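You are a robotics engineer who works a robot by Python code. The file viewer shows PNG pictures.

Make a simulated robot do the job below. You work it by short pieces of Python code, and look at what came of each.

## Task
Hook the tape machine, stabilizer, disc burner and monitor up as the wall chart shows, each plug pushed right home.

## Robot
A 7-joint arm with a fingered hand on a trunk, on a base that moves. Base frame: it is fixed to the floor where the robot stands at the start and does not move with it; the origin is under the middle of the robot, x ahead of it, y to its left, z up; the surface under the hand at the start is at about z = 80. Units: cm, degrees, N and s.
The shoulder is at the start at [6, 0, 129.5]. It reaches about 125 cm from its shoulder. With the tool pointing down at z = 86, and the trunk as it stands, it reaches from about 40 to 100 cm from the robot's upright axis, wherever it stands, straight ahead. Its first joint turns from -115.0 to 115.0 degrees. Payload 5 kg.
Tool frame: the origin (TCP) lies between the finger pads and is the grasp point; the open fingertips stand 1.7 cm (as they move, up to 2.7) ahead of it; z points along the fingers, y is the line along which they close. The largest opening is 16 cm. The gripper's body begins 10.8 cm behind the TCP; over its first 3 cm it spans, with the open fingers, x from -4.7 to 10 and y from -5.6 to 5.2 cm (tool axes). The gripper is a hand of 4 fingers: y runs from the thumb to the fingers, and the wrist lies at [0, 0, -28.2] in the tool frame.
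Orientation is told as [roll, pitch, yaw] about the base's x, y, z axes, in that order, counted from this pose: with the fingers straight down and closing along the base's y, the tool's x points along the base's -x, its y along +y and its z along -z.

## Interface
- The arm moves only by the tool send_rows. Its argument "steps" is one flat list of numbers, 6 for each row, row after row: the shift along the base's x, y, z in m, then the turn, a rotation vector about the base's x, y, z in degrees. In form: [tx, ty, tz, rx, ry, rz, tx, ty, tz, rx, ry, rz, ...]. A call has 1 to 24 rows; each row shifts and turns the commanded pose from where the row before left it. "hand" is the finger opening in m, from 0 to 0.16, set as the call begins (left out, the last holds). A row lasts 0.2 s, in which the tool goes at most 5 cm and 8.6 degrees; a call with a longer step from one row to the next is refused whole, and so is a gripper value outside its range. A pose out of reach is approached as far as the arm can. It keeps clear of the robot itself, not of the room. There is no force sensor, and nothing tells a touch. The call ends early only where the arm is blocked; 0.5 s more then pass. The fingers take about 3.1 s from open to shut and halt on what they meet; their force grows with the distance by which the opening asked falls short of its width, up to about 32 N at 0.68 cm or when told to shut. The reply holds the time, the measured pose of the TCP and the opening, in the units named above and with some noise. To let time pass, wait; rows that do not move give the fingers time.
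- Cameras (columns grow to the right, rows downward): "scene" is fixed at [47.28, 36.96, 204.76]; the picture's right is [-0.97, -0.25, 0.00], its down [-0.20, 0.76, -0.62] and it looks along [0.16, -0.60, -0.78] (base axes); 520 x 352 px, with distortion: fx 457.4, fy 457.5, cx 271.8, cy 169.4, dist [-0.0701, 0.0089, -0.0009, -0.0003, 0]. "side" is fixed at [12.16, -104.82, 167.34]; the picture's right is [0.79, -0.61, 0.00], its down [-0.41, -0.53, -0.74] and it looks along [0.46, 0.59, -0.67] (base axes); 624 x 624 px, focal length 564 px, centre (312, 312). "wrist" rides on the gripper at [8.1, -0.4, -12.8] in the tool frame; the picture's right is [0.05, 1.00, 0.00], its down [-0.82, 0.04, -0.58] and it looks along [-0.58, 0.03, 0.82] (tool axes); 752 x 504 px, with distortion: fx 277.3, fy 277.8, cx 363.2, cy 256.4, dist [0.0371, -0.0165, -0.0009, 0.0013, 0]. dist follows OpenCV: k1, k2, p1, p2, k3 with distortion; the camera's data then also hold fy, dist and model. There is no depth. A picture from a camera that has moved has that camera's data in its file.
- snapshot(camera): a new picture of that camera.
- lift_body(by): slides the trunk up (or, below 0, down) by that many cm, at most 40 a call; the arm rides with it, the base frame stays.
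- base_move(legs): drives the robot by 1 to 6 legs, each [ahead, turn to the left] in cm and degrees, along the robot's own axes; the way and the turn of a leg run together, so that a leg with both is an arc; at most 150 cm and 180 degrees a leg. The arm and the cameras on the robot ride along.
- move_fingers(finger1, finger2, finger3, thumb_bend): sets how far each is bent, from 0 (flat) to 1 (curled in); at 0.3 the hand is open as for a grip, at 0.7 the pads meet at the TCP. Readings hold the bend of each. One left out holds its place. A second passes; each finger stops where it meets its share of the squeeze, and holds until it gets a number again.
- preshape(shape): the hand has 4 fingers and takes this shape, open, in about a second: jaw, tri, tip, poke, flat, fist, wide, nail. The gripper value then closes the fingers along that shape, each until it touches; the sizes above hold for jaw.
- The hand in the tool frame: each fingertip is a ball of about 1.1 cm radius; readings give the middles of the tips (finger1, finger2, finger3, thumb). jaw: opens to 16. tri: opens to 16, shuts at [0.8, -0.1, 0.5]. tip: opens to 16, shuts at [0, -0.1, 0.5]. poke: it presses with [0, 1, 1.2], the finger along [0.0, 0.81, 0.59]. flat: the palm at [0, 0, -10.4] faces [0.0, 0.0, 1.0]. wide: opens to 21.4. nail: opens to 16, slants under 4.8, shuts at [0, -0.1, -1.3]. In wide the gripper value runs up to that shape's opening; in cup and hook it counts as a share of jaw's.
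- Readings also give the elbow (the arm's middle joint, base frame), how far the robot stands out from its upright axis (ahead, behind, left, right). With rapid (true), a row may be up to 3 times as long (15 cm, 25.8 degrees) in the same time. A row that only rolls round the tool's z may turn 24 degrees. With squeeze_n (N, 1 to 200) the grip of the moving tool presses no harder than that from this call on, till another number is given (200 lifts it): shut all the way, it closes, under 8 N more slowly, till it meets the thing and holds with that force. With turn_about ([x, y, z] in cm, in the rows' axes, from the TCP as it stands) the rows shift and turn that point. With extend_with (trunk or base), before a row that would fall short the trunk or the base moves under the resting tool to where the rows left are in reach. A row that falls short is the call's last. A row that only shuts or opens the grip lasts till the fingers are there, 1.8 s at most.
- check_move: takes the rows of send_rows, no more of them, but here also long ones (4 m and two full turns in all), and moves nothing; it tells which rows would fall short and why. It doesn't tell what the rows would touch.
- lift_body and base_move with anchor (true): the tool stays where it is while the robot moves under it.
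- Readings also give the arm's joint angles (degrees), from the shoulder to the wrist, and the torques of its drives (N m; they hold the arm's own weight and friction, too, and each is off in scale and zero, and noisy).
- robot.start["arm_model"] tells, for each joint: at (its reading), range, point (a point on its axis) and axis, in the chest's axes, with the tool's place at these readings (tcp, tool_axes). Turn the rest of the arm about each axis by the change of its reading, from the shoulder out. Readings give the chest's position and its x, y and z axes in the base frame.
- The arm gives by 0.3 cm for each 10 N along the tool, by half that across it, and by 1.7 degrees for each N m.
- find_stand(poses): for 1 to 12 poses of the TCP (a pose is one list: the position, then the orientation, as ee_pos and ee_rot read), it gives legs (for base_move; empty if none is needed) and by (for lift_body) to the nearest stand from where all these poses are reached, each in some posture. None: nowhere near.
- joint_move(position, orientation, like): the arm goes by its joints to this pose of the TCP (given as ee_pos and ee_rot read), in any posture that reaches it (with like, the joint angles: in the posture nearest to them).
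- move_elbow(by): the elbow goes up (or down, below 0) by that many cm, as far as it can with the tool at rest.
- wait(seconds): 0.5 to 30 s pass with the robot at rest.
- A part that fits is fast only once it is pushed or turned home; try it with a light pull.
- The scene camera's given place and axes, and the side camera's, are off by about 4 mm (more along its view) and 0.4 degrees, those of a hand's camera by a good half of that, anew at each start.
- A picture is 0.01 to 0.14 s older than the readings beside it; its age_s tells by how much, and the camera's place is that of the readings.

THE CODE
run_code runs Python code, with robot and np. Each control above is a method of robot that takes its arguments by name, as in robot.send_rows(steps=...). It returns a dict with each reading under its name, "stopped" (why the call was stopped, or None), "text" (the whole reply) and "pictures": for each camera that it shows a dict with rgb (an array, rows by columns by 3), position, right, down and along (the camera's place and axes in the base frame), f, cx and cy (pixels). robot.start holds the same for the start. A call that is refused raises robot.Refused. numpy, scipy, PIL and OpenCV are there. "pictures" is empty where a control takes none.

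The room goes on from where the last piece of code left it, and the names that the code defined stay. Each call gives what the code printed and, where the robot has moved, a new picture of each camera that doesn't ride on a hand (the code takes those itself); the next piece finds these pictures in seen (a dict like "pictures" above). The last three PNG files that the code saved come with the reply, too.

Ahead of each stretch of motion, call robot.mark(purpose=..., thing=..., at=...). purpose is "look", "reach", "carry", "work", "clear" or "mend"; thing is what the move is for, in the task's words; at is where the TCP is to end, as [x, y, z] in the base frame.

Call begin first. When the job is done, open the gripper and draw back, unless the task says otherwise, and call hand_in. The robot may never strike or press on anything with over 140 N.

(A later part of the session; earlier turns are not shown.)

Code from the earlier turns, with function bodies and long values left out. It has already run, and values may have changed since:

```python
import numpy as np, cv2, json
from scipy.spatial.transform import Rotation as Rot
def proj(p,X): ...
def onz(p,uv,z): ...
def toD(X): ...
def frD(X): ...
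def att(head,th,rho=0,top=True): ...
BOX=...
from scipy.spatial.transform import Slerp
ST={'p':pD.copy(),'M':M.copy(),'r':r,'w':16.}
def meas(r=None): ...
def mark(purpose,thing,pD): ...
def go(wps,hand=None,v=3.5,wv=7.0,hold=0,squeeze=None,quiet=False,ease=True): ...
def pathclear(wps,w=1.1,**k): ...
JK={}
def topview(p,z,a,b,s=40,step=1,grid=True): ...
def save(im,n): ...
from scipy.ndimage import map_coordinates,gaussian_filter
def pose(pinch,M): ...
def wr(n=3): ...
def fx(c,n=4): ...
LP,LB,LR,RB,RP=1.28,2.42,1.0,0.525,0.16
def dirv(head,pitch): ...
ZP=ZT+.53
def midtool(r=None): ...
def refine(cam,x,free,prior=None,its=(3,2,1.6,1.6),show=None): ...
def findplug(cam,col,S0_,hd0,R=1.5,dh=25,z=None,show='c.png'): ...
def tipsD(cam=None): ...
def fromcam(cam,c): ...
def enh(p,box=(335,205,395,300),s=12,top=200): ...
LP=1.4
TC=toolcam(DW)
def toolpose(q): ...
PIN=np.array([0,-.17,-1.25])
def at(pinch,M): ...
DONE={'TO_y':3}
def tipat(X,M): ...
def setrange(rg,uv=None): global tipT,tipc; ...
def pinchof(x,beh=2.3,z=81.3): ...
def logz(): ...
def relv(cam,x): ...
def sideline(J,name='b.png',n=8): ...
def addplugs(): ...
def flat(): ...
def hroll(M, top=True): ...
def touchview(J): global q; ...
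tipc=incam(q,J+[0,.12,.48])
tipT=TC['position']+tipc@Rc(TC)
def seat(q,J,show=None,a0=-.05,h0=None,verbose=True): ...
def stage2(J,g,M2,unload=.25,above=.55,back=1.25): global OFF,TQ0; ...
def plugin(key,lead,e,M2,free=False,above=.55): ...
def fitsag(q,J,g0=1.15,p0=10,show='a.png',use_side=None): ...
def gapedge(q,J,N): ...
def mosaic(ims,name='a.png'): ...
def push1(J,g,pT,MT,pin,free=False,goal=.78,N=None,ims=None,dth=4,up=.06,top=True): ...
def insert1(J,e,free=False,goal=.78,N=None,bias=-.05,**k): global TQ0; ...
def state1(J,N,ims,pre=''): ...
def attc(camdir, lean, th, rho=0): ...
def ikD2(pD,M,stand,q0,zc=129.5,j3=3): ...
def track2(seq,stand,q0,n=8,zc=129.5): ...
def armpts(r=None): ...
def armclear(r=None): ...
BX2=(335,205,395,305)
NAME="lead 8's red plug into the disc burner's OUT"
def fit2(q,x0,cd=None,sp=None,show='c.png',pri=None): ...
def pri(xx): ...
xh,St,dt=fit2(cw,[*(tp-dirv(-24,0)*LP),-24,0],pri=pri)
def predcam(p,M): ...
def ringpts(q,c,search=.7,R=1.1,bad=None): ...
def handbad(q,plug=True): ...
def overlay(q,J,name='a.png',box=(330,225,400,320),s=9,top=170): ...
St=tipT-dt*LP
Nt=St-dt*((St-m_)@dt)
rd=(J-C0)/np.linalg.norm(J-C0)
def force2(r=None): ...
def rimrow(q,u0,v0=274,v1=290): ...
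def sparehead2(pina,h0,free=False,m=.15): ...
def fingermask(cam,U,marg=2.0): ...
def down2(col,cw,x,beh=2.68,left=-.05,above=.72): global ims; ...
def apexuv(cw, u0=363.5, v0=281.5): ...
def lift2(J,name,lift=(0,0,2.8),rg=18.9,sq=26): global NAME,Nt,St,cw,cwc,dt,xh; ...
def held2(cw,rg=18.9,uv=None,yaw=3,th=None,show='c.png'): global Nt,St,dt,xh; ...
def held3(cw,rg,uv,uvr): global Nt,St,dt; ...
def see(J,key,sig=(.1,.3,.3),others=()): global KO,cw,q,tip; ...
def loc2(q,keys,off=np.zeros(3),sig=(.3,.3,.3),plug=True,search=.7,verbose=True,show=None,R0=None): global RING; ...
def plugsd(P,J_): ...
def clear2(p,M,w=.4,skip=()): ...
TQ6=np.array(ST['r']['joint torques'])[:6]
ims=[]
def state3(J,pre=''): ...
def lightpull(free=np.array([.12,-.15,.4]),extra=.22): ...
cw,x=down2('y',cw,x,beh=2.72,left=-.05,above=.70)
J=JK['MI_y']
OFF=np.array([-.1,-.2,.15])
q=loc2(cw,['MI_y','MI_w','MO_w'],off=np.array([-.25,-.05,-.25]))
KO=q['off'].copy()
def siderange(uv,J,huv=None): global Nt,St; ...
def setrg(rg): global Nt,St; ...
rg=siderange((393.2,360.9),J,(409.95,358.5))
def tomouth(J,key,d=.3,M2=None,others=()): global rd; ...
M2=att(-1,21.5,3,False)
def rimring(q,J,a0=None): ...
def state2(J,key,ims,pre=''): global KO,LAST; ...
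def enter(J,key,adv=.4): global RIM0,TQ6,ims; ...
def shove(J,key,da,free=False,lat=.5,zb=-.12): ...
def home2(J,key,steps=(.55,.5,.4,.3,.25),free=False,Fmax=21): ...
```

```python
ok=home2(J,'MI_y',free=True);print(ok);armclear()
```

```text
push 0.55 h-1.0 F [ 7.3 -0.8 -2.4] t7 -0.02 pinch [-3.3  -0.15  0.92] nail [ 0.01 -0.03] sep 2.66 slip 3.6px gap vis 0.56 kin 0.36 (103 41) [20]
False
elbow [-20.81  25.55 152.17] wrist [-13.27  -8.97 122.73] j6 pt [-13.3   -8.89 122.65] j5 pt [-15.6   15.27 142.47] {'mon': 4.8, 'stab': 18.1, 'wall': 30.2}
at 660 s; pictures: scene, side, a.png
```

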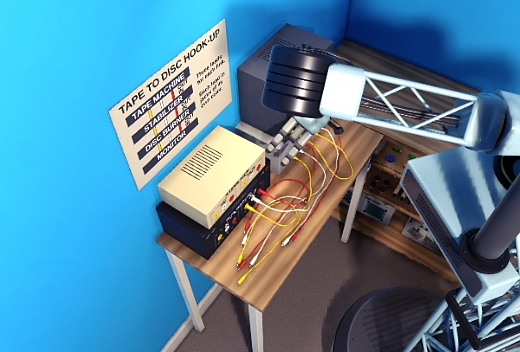

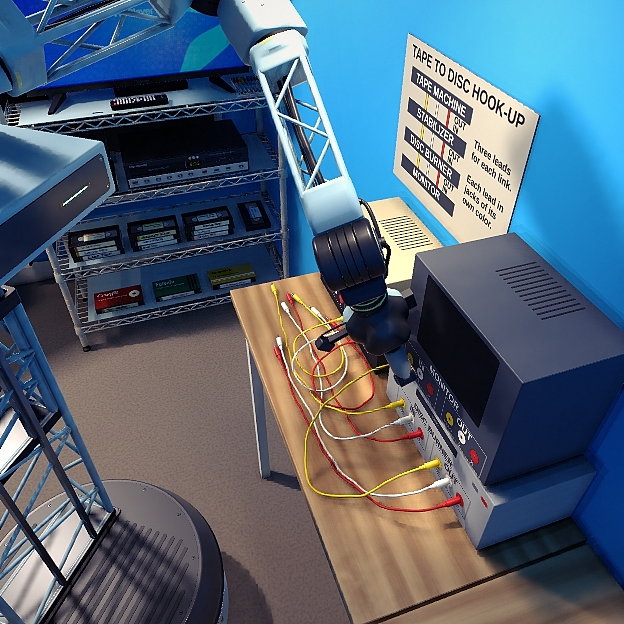

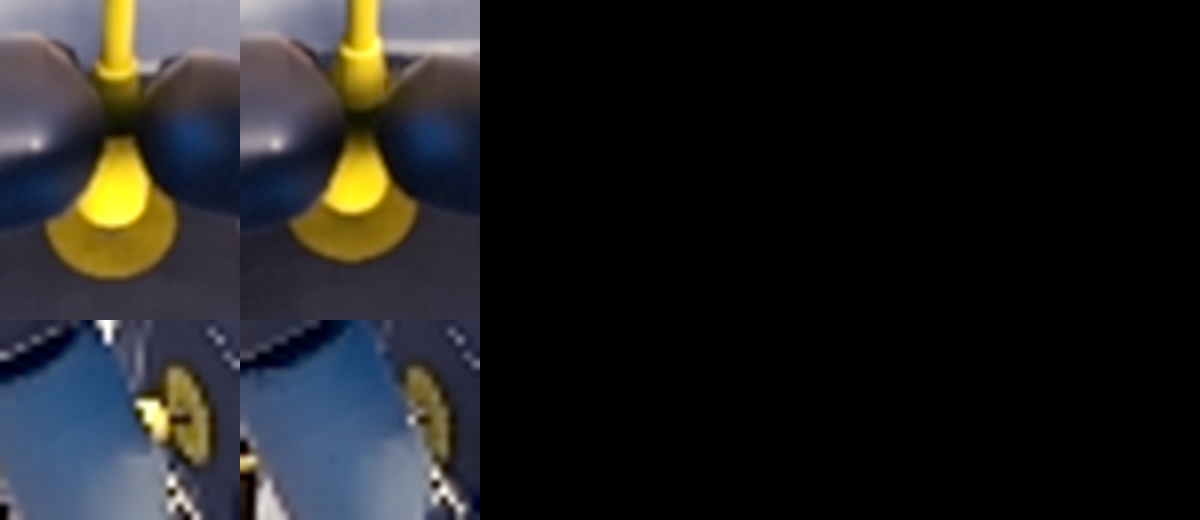

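```python
def pinnow(J):
    p,M=meas();return p+KO+M@midtool()-J
def regrip(J,key,g,M2,above=.5,back=1.15,free_=np.array([.12,-.12,.5])):
    global TQ6,ims,OFF,KO,q
    M=ST['M'];p0=ST['p'].copy();mark('work',NAME,J+[-3,0,-.5])
    go([(p0+[-.15,0,0],M)],hand=1.15,squeeze=200,hold=2,v=.3,quiet=True)
    OFF=meas()[0]-ST['p']+KO;T=np.array([-(g+LB+back),0,above]);m=midtool()
    tc=lambda P,M_:(J+P-M_@m-OFF,M_)
    go([tc(T+[.1,0,.45],Slerp([0,1],Rot.from_matrix(np.array([M,M2])))(.7).as_matrix()),tc(T,M2)],v=.6,wv=4,quiet=True)
    cw=wr(4);q=loc2(cw,[key],off=KO,sig=(.03,.15,.15),plug=False,search=.25);pT,MT=toolpose(q);pin=pT+MT@midtool()-J;print('pinch',pin,'want',T)
    box=(325,215,405,305);im=enh(q,box,7,190).copy()
    for P,c in ((J,(0,255,0)),(J+[0,0,1.07],(0,255,0)),(J+[-g-LB,0,0],(0,255,255)),(J+[-g-LB,0,RB],(0,255,255))):
        u=proj(q,frD(P))[0];cv2.circle(im,tuple(np.round((u-box[:2]+.5)*7).astype(int)),3,c,-1)
    save(im,'a.png');sideline(J,'b.png',10);return T-pin
M2=att(1,40,2,False);print(clear2(*pose(J+[-3.5,0,.5],M2),.45))
e=regrip(J,'MI_y',.65,M2)
```

```text
[('f3/stab', 1.82), ('thumb/mon', 2.22), ('f2/mon', 2.24), ('thumb/burn', 3.76)]
rings [('MI_y', 35, 1.06, 114)] off [-0.43 -0.05 -0.21] rms 0.32
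pinch [-4.37  0.21  0.49] want [-4.22  0.    0.5 ]
at 663 s; pictures: scene, side, a.png, b.png
```

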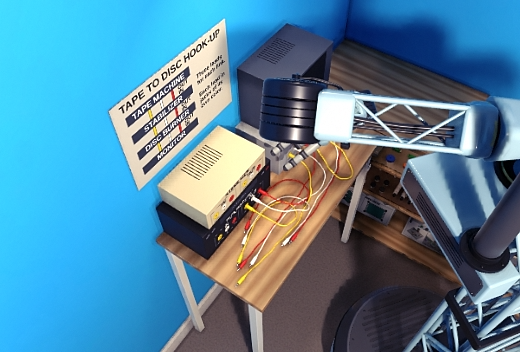

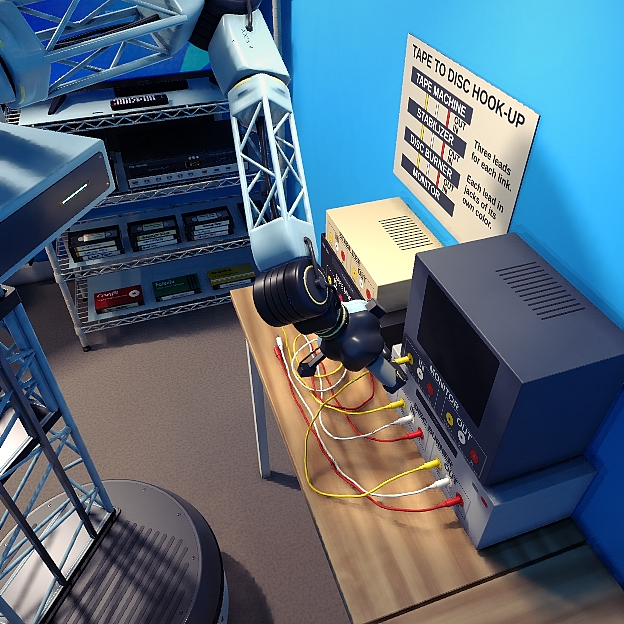

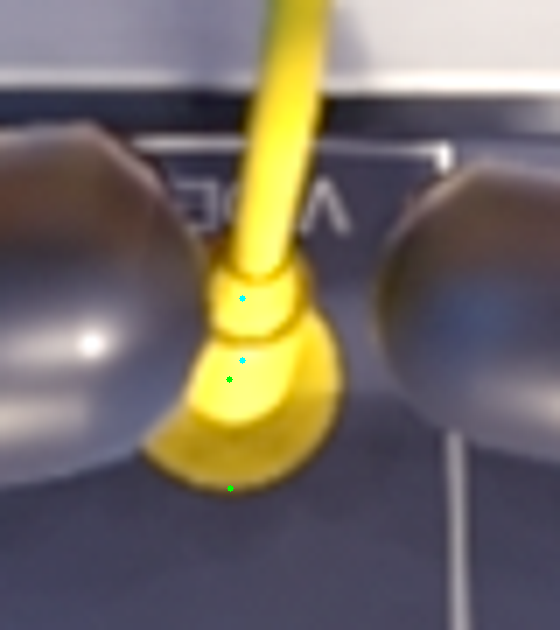

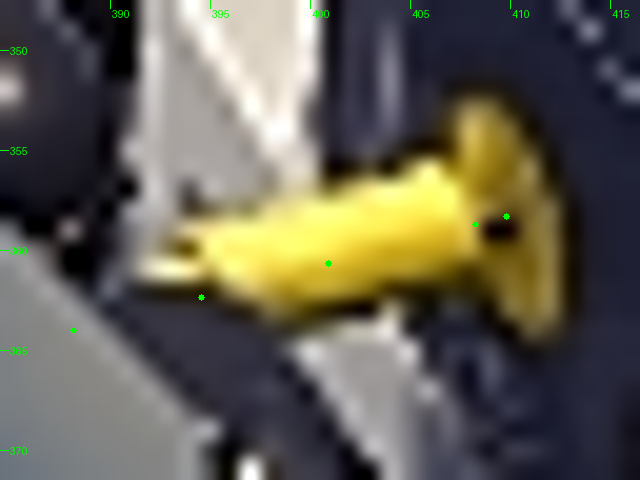

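```python
def press(J,key,e,g,free=False,Fmax=20):
    global TQ6,ims,KO
    KO=q['off'].copy();M=ST['M'];ims=[]
    if np.abs(e).max()>.12: go([(ST['p']+e,M)],v=.3,quiet=True)
    TQ6=np.array(ST['r']['joint torques'])[:6];pa=pinnow(J)[0]
    ST['r']=robot.send_rows(steps=[0.]*12,hand=0.,squeeze_n=25);ST['w']=0;flat()
    h,th,ro=hroll(M,False);done=False
    for i,da in enumerate((g+.45,.3,.25,.25)):
        M=att(h if free else max(h,2.5),th,ro,False);go([(ST['p']+ST['M']@PIN+[da,0,0]-M@PIN,M)],v=.22,wv=1.5,quiet=True)
        pin,F=state3(J,'push %.2f'%da);tr=pin[0]-pa
        if F[0]>Fmax or tr>g+.55: done=F[0]>Fmax and g-.2<tr<g+.55;break
    print('travel %.2f'%tr,done);return done
ok=press(J,'MI_y',np.array([.33,-.2,-.07]),.45,free=True)
```

```text
bend [0.0, 0.74, 0.01, 0.86]
push 0.90 F [10.3 -0.4 -0.4] t7 0.12 pinch [-3.44 -0.05  0.34] sep 2.61
push 0.30 F [17.5 -2.8  0.3] t7 0.06 pinch [-3.39 -0.08  0.35] sep 2.61
push 0.25 F [21.9 -2.9 -0.8] t7 0.00 pinch [-3.28 -0.14  0.39] sep 2.61
travel 0.73 True
at 669 s; pictures: scene, side, a.png
```

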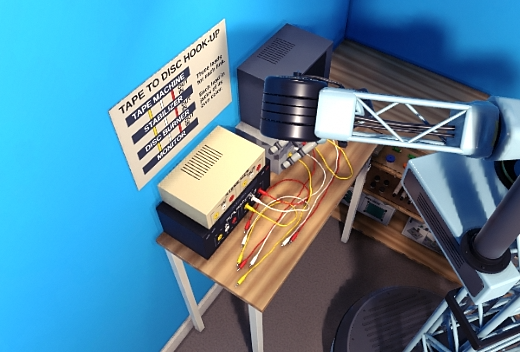

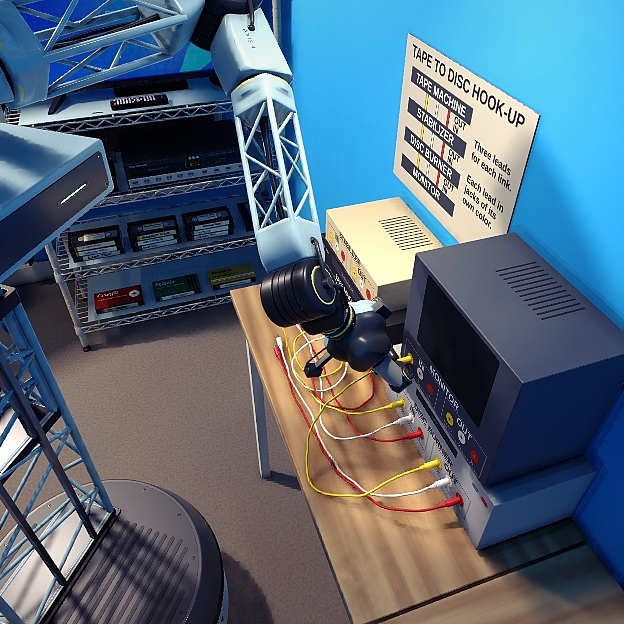

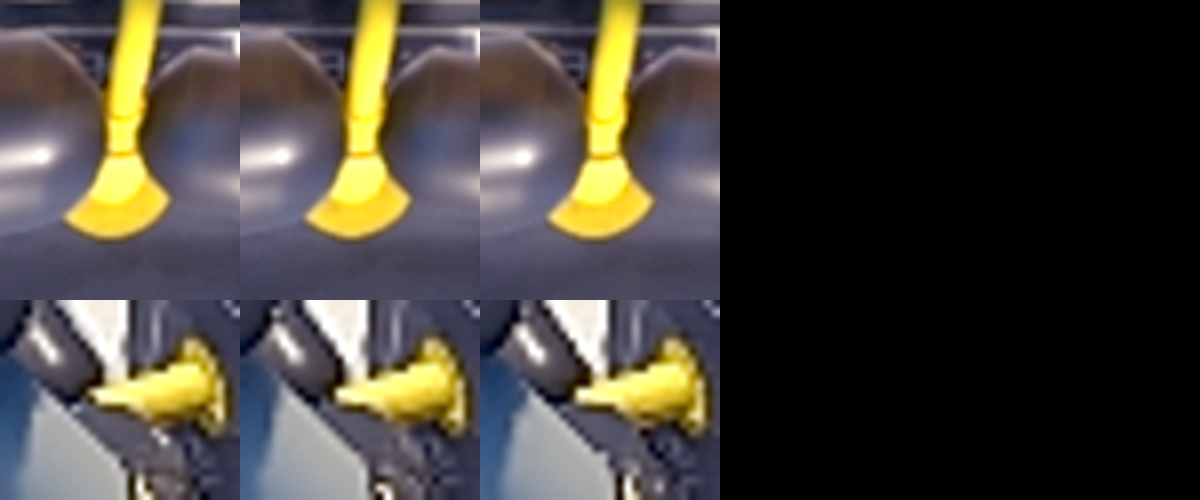

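```python
lightpull(np.array([.12,-.12,.5]));pin,F=state3(J,'pull')
DONE['MI_y']=9;addplugs()
B0=dict(BOX);Jw=JK['MI_w'];Jr=JK['MI_r'];BOX['MI_r']=([Jr[0]-3.4,Jr[1]-.45,Jr[2]-.45],[Jr[0],Jr[1]+.45,Jr[2]+.45])
for th,pa,u in ((21.5,-3.5,.85),(40,-3.4,.45),(40,-3.4,.6),(48,-3.5,.5)):
    for ro in (-2,0,2):
        M_=att(2,th,ro,False);print(th,u,ro,clear2(pose(Jw+[pa,0,u],M_)[0],M_,.35)[:3])
BOX.pop('MI_r')
cd=fx('side',10);save(topview(cd,ZP,(-24,-8),(8,26),s=40,step=1),'b.png')
```

```text
pull F [-4.  -2.   0.7] t7 -0.06 pinch [-3.34 -0.08  0.41] sep 2.61
21.5 0.85 -2 [('f2/MI_y', 0.05), ('thumb/MI_r', 0.36), ('f3/mon', 2.08)]
21.5 0.85 0 [('f2/MI_y', 0.16), ('thumb/MI_r', 0.24), ('f3/mon', 2.01)]
21.5 0.85 2 [('thumb/MI_r', 0.12), ('f2/MI_y', 0.27), ('f3/mon', 1.91)]
40 0.45 -2 [('f2/MI_y', -0.34), ('thumb/MI_r', -0.13), ('thumb/mon', 2.11)]
40 0.45 0 [('f2/MI_y', -0.25), ('thumb/MI_r', -0.24), ('thumb/mon', 2.11)]
40 0.45 2 [('thumb/MI_r', -0.35), ('f2/MI_y', -0.15), ('thumb/mon', 2.11)]
40 0.6 -2 [('f2/MI_y', -0.22), ('thumb/MI_r', 0.01), ('thumb/mon', 2.11)]
40 0.6 0 [('f2/MI_y', -0.12), ('thumb/MI_r', -0.1), ('thumb/mon', 2.11)]
40 0.6 2 [('thumb/MI_r', -0.21), ('f2/MI_y', -0.02), ('thumb/mon', 2.11)]
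48 0.5 -2 [('f2/MI_y', -0.24), ('thumb/MI_r', -0.08), ('thumb/mon', 2.15)]
48 0.5 0 [('thumb/MI_r', -0.18), ('f2/MI_y', -0.16), ('thumb/mon', 2.15)]
48 0.5 2 [('thumb/MI_r', -0.27), ('f2/MI_y', -0.07), ('thumb/mon', 2.15)]
at 671 s; pictures: scene, side, a.png, b.png
```

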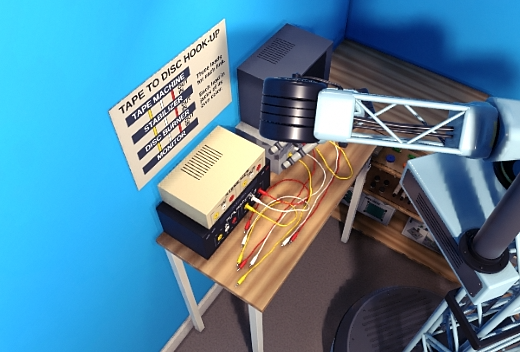

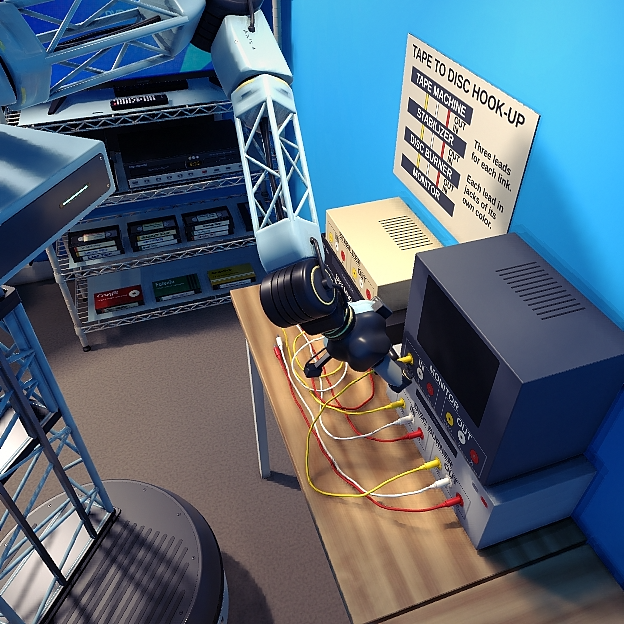

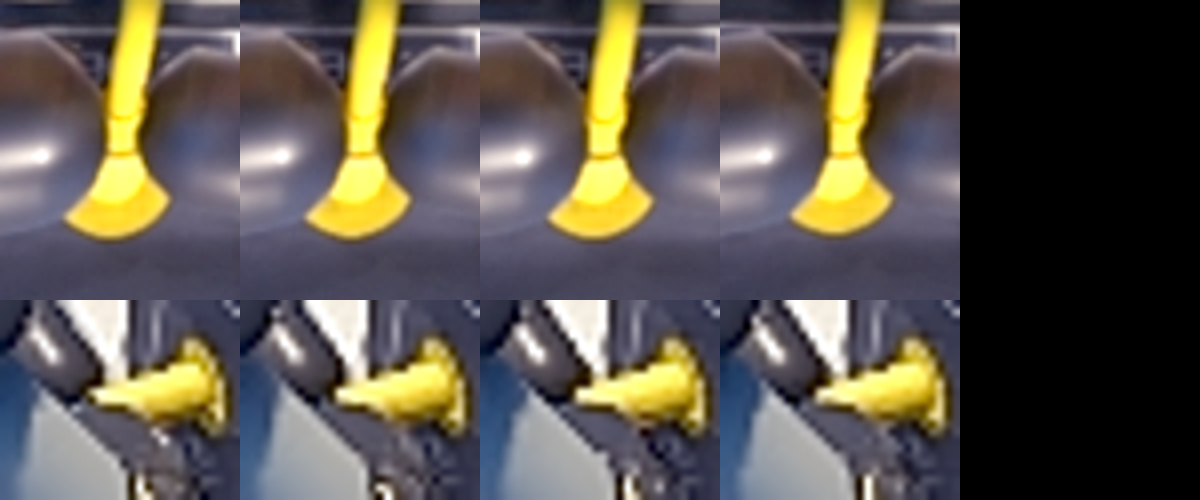

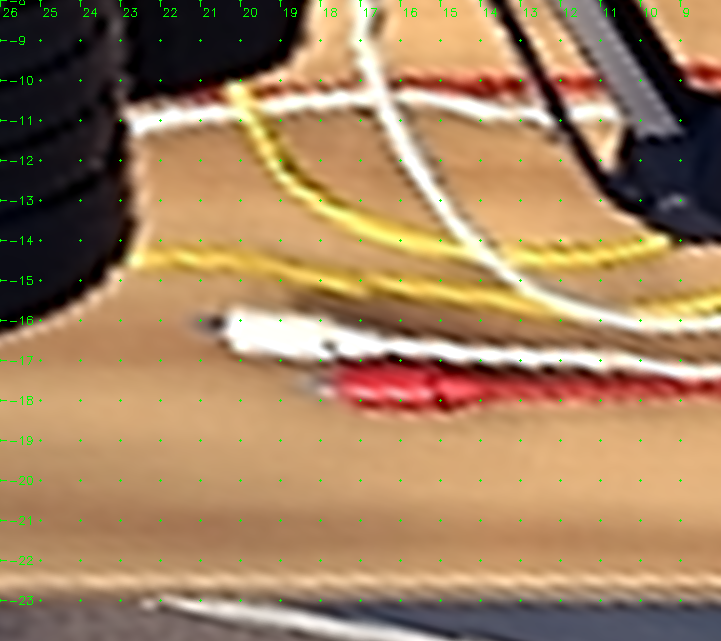

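```python
def release(wp_out):
    mark('clear',NAME.replace('into','in'),wp_out[-1][0])
    ST['r']=robot.send_rows(steps=[0.]*6,hand=.015,squeeze_n=200);ST['w']=1.5
    go(wp_out,v=1.8,wv=5,quiet=True,ease=False)
OFF=np.array([.2,-.1,.65]);M=ST['M'];p0=ST['p'].copy()
x7=np.array([-16.3,20.05,ZP,88,0]);Mk=att(89,22,-4,False);P=np.array([-16.2,20.5,81.5])
w1=[(p0+[-.3,0,1.9],M),(p0+[-2.8,1,3.8],att(8,35,2,False))]
wp=[at([-14,7,99.5],att(45,25,0,False)),at([-17,18,91],att(80,22,-3,False)),at(P+[0,0,4],Mk),at(P+[0,0,1.3],Mk)]
print(pathclear([(p+OFF+[-.3,0,-.2],M_) for p,M_ in w1+wp],w=1.5))
release(w1)
mark('reach',"lead 7's white plug",at(P,Mk)[0]);go(wp,v=4,wv=7,hand=1.0);armclear()
cw=wr(4);x7=findplug(cw,'w',x7[:2],88,R=1.,show=None);x8=findplug(cw,'r',[-17.63,17.58],89,R=1.,show=None);print(relv(cw,x7),tipsD(cw))
save(enh(cw,(280,110,460,290),5,200),'a.png')
```

```text
(17, [('thumb/MI_y', 0.6), ('f2/MI_y', 0.8), ('f2/table', 1.1), ('thumb/table', 1.3), ('f3/stab', 1.7), ('thumb/mon', 2.1)])
t 676.8 tcp [-16.21  20.89  81.23] err [ 0.27 -0.18  0.25] rot err [ 0.25  0.29 -0.19] w 1.02 stop None
  q [-97.3, 98.3, -48.9, 114.2, -49.2, -77.0, -70.9] tq [0.03, -37.77, -12.91, 5.44, 0.45, -0.66, 0.06] 
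  tips [[2.94, 12.49, -1.45], [0.02, 1.55, -1.22], [-3.01, 12.4, -1.46], [-0.03, -1.8, -1.4]] bend [0.01, 0.72, 0.01, 0.58]
elbow [-36.82  43.34 133.91] wrist [-18.12  10.25 107.28] j6 pt [-18.18  10.4  107.37] j5 pt [-28.77  34.68 124.1 ] {'mon': 17.2, 'stab': 11.8, 'wall': 37.2}
plug w [-16.3   19.08  80.61  85.19   0.  ] score 0.51 {'body': 0.28, 'rear': -0.14, 'apex': -0.91, 'rel': -0.98, 'pin': 0.09, 'front': -0.14}
plug r [-17.52  17.78  80.61  88.75   0.  ] score 0.74 {'body': 0.01, 'rear': 1.17, 'apex': 0.55, 'rel': -0.09, 'pin': 0.3, 'front': -0.2}
(np.float64(-1.4011953348495174), np.float64(-0.03631906317029184), np.float64(1.9003427363278718)) [[-28.73  17.99  80.73]
 [-17.81  20.53  82.31]
 [-28.66  23.49  82.99]
 [-14.48  20.43  82.71]]
at 677 s; pictures: scene, side, a.png
```

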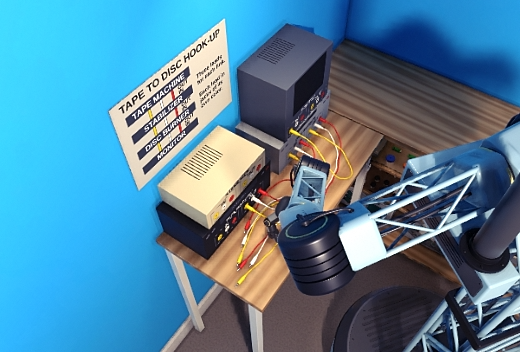

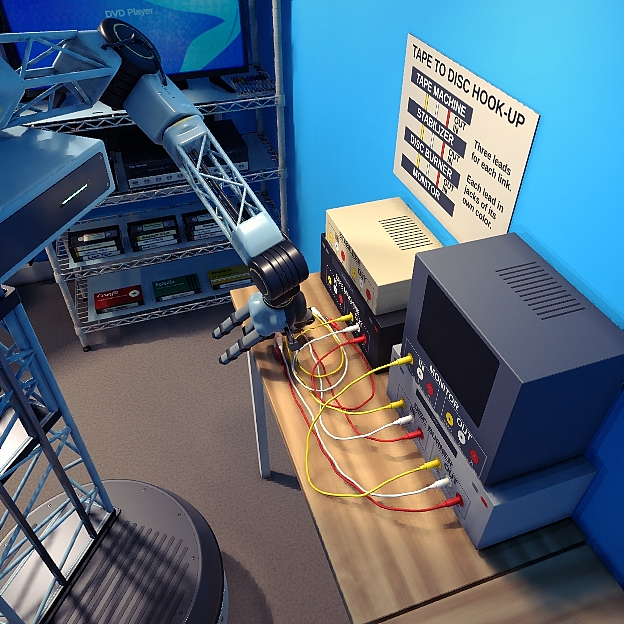

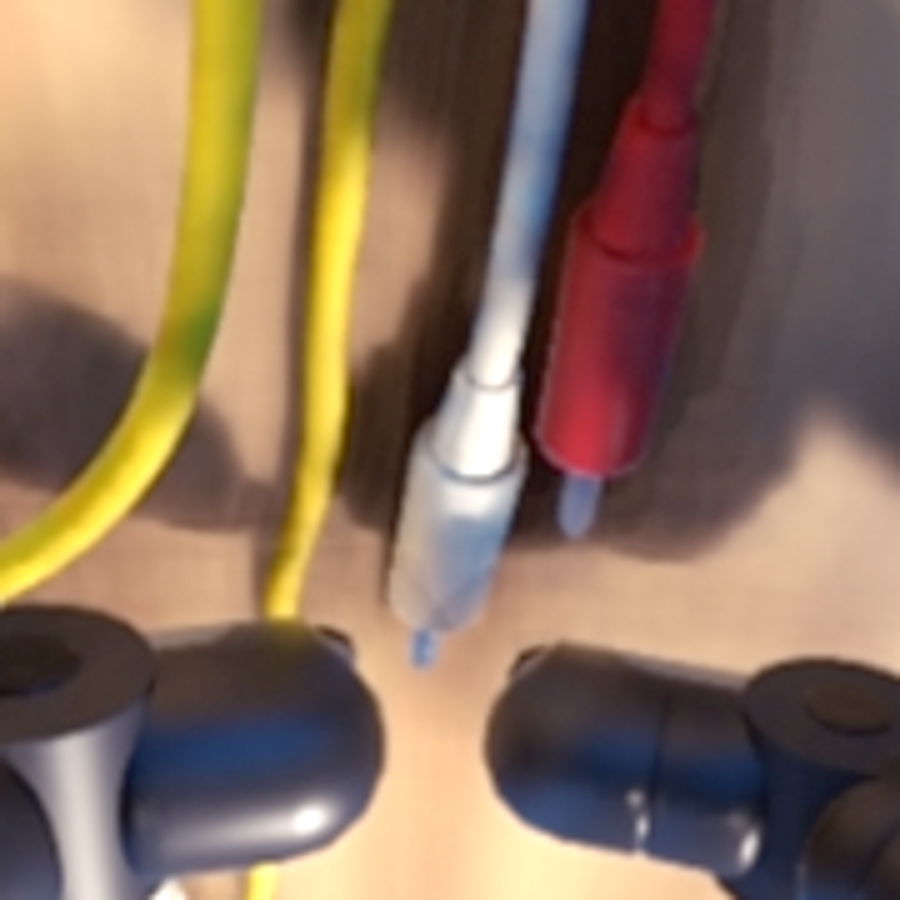

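```python
x7,_,inf=refine(cw,[-16.2,20.15,ZP,85,0],[0,1,3],its=(3,2,1.6),show='c.png');print(x7,inf)
px=lambda u,v:(280+(u+.5)/5-.5,110+(v+.5)/5-.5)
for nm,uv,z in (('7 tip',px(422,660),ZP),('8 tip',px(575,525),ZP),('6 cord',px(283,600),80.26),('6 cord',px(318,470),80.26),('6 cord',px(335,250),80.26),('7 cord',px(530,200),80.4)):
    print(nm,toD(onz(cw,uv,z)))
```

```text
[-16.15  20.28  80.61  84.03   0.  ] {'body': 0.2, 'rear': -0.13, 'apex': -0.82, 'rel': 0.11, 'pin': -0.17, 'front': 0.48}
7 tip [-16.02  21.51  80.61]
8 tip [-17.52  18.94  80.61]
6 cord [-14.34  21.02  80.26]
6 cord [-14.84  18.8   80.26]
6 cord [-15.09  16.07  80.26]
7 cord [-16.72  15.34  80.4 ]
at 677 s; pictures: c.png
```

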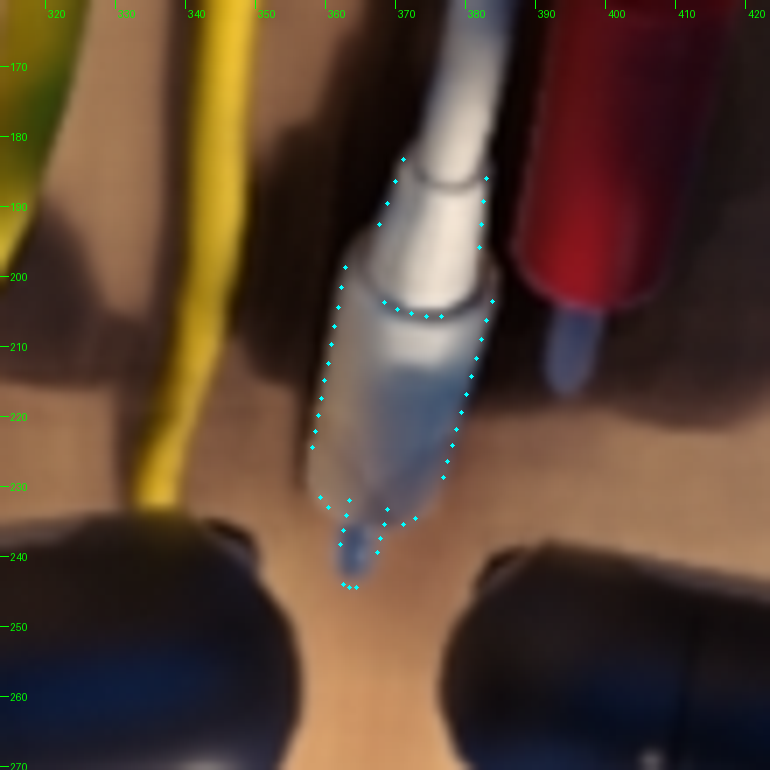

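```python
fT=np.array(ST['r']['fingertips'][1]);p,Mm=meas();OFF=p-ST['p'];print(OFF)
fat=lambda X,M:(np.array(X,float)-M@fT-OFF,M)
Mk=att(87,22,-5.5,False)
wp=[fat([-17.55,20.5,81.5],Mk),fat([-17.55,20.0,81.38],Mk),fat([-17.85,17.0,81.38],Mk)]
go(wp,v=.5,wv=2,quiet=True);logz()
cw=wr(4);print(tipsD(cw));save(enh(cw,(280,130,460,310),5,200),'a.png')
```

```text
[ 0.27 -0.18  0.25]
err [0.11 0.09 0.43] rot [ 0.01  0.03 -0.2 ] tq [-37.35   6.     0.43  -0.7 ] z f/t 81.56 82.06 tips [ 0.02  1.55 -1.22] [-0.03 -1.8  -1.4 ] w 1.02
[[-28.88  15.    79.6 ]
 [-17.93  17.17  81.49]
 [-28.68  20.51  81.84]
 [-14.62  16.95  81.99]]
at 679 s; pictures: scene, side, a.png
```

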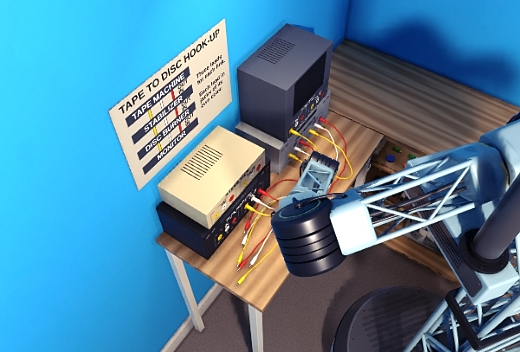

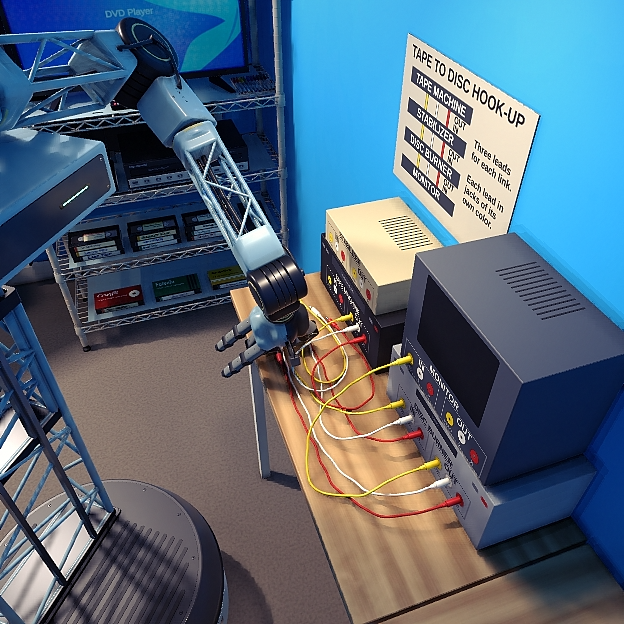

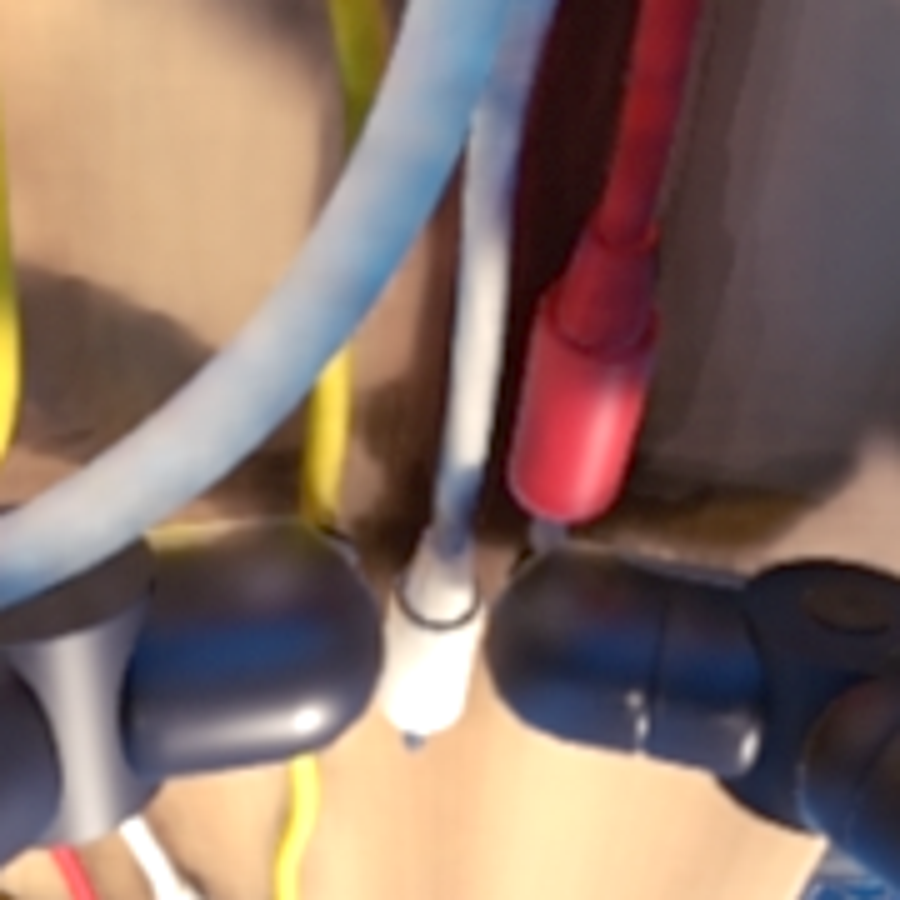

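```python
x7,_,inf=refine(cw,x7,[0,1,3],its=(3,2,1.6),show='c.png');print(x7,inf,relv(cw,x7))
M=ST['M'];p0=ST['p'].copy()
go([(p0+[-1.55,0.05,-.08],M)],v=.4,quiet=True);logz()
cw=wr(4);x7,_,inf=refine(cw,x7+[-.9,0,0,0,0],[0,1,3],its=(7,4,2,1.6),show='c.png');print(x7,inf,relv(cw,x7));save(enh(cw,(280,130,460,310),5,200),'a.png')
```

```text
[-16.12  19.95  80.61  85.03   0.  ] {'body': 0.04, 'rear': 0.04, 'apex': -0.89, 'rel': 0.07, 'pin': 1.07, 'front': 0.46} (np.float64(2.8883941337895376), np.float64(-0.0939115205817612), np.float64(1.1309987856704566))
err [ 0.12 -0.03  0.41] rot [ 0.01 -0.07 -0.13] tq [-36.15   6.15   0.2   -0.85] z f/t 81.46 82.1 tips [ 0.02  1.55 -1.22] [ 0.01 -1.7  -1.57] w 1.07
[-15.32  36.82  80.61  71.26   0.  ] {'body': 0.37, 'rear': 1.16, 'apex': 0.31, 'pin': 0.28, 'front': -0.72} (np.float64(19.602188606654), np.float64(-3.7762368268295865), np.float64(1.310150099608748))
at 681 s; pictures: scene, side, c.png, a.png
```

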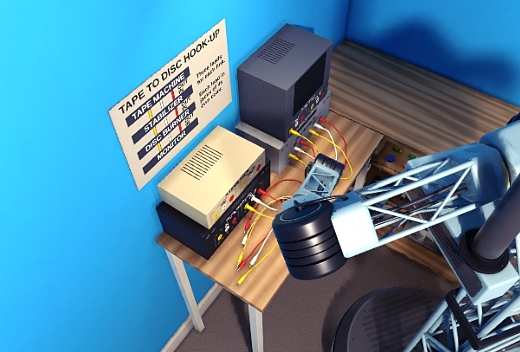

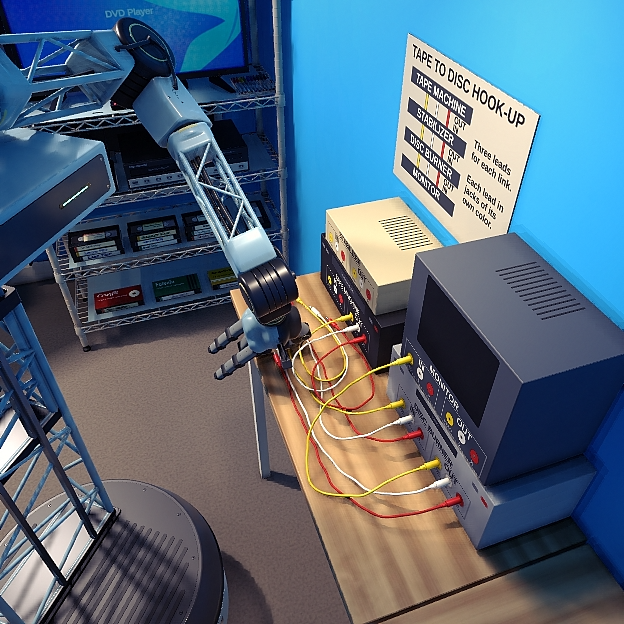

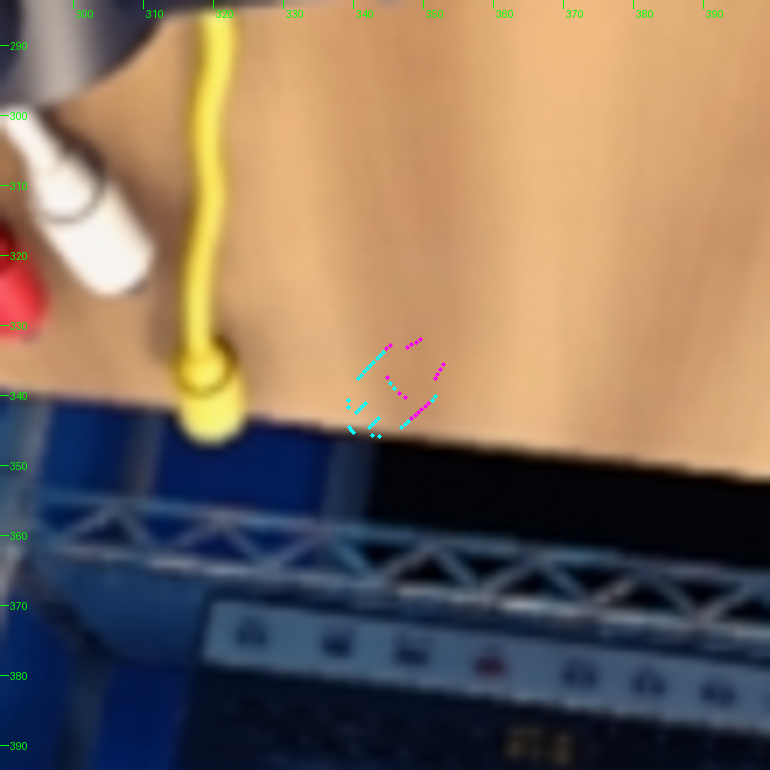

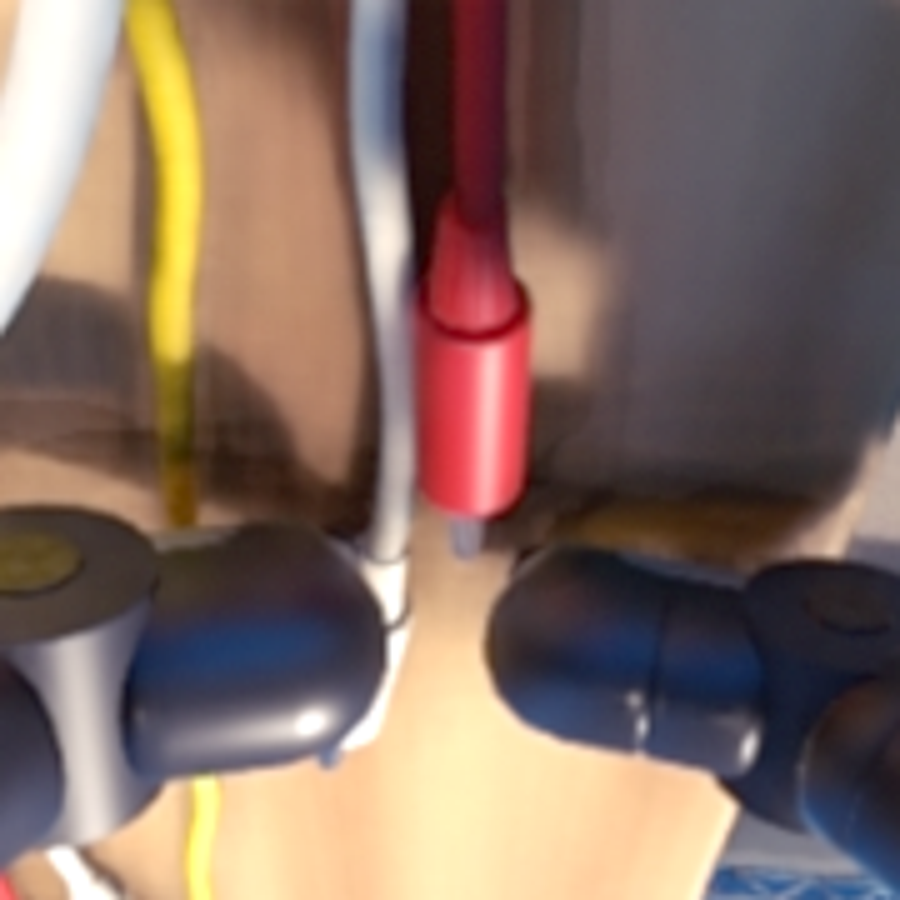

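```python
px=lambda u,v:(280+(u+.5)/5-.5,130+(v+.5)/5-.5)
tp=toD(onz(cw,px(329,757),ZP));re_=toD(onz(cw,px(385,548),ZP));print(tp,re_,toD(onz(cw,px(467,545),ZP)))
d=(tp-re_)/np.linalg.norm(tp-re_);hd=np.degrees(np.arctan2(d[1],d[0]));x7=np.array([*(tp-d*1.24),hd,0]);print(x7,np.linalg.norm(tp-re_),relv(cw,x7))
Mk=att(hd+1.5,22,0,False);m=midtool();OFF=meas()[0]-ST['p'];P=pinchof(x7,2.72,81.62);print(P,tipsD()[[1,3]].mean(0))
go([(P-Mk@m-OFF,Mk)],v=.3,wv=2.5,hand=1.2,quiet=True);logz()
cw=wr(4);x7,_,inf=refine(cw,x7,[0,1,3],its=(3,2,1.6),show='c.png');print(x7,inf,relv(cw,x7));save(enh(cw,(280,130,460,310),5,200),'a.png')
```

```text
[-16.5   22.05  80.61] [-17.44  17.04  80.61] [-18.34  16.87  80.61]
[-16.73  20.83  80.61  79.37   0.  ] 5.089408782319177 (np.float64(3.9557852087167817), np.float64(0.5933149813826203), np.float64(1.310150099608748))
[-17.23  18.15  81.62] [-17.96  17.06  81.78]
err [ 0.14 -0.21  0.4 ] rot [-0.08  0.11 -0.33] tq [-38.82   4.58   0.32  -0.68] z f/t 81.47 81.56 tips [-0.06  1.69 -1.21] [ 0.05 -1.89 -1.36] w 1.21
[-16.61  20.6   80.61  81.38   0.  ] {'body': 0.01, 'rear': -0.32, 'apex': -0.73, 'rel': -0.01, 'pin': 0.58, 'front': 1.33} (np.float64(2.417761013699537), np.float64(0.237585406464837), np.float64(0.9052823239717753))
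at 683 s; pictures: scene, side, c.png, a.png
```

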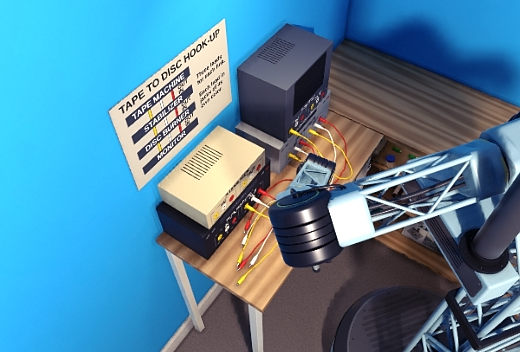

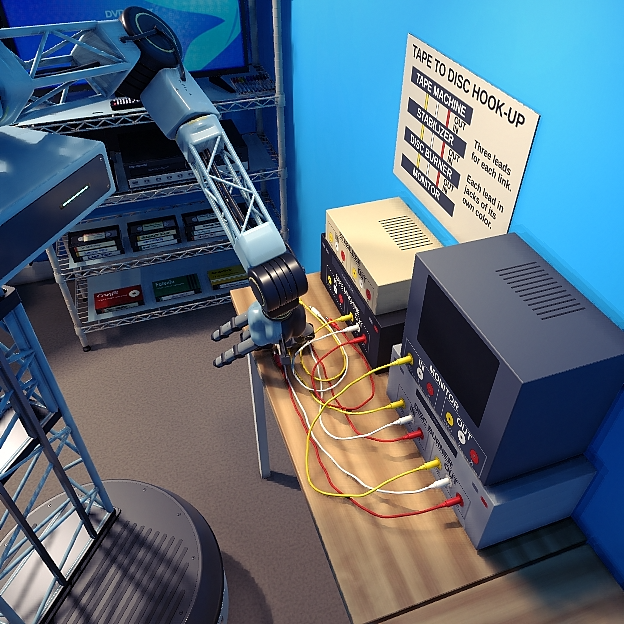

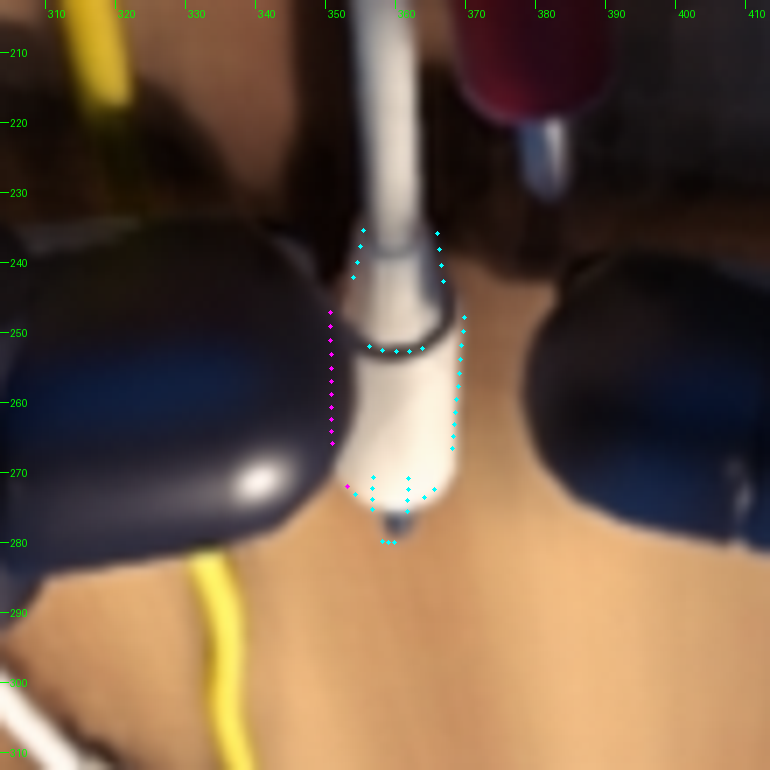

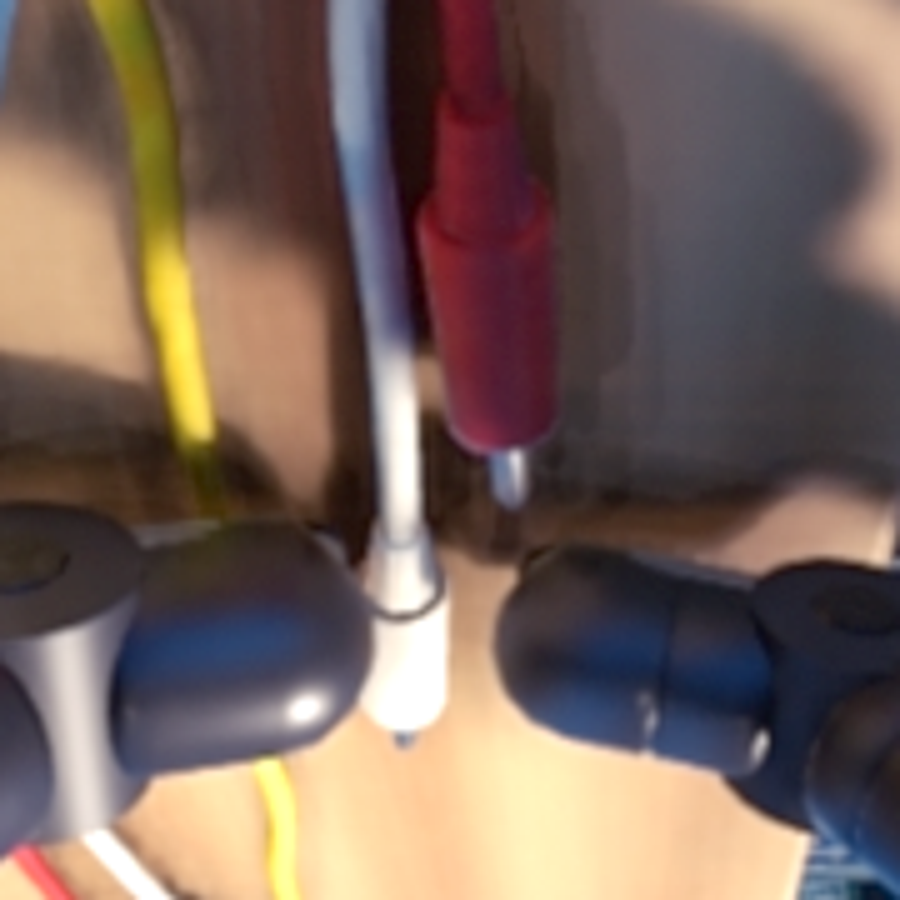

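```python
def down2(col,cw,x,beh=2.68,left=-.05,above=.72,hand=1.4):
    global ims
    b_,l_,a_=relv(cw,x);d=dirv(x[3],0);n=np.array([-d[1],d[0],0]);D=d*(b_-beh)+n*(left-l_);dz=above-a_
    go([(ST['p']+D+[0,0,dz*.35],ST['M']),(ST['p']+D+[0,0,dz],ST['M'])],v=.6,hand=hand,quiet=True);logz()
    cw=wr(3);x,_,inf=refine(cw,x,[0,1,3],its=(3,2,1.6),show='c.png');ims=[enh(cw,BX2,5,190)];save(np.hstack(ims),'d.png')
    r=np.round(relv(cw,x),2);uv=proj(cw,frD(x[:3]-dirv(x[3],0)*LB+[0,0,RB]))[0];print(x,inf,'rel',r,'rim px',uv)
    return cw,x,(abs(r[0]-beh)<.22 and abs(r[1])<.3 and r[2]<.97 and 254<uv[1]<260.5)
cw,x,ok=down2('w',cw,x7,beh=2.72,left=-.03,above=.66,hand=1.2)
J=JK['MI_w']
if ok: lift2(J,"lead 7's white plug into the monitor's IN",lift=(-.8,-.3,3.5),rg=18.7)
```

```text
err [0.18 0.07 0.36] rot [-0.1   0.02 -0.26] tq [-36.53   6.14   0.24  -0.48] z f/t 81.19 81.28 tips [-0.06  1.69 -1.21] [ 0.05 -1.89 -1.36] w 1.22
[-16.61  20.39  80.61  83.49   0.  ] {'body': 0.1, 'rear': 0.11, 'apex': -0.98, 'rel': -0.09, 'pin': 0.96, 'front': 0.51} rel [2.47 0.11 0.7 ] rim px [362.45 257.04]
at 683 s; pictures: scene, side, c.png, d.png
```

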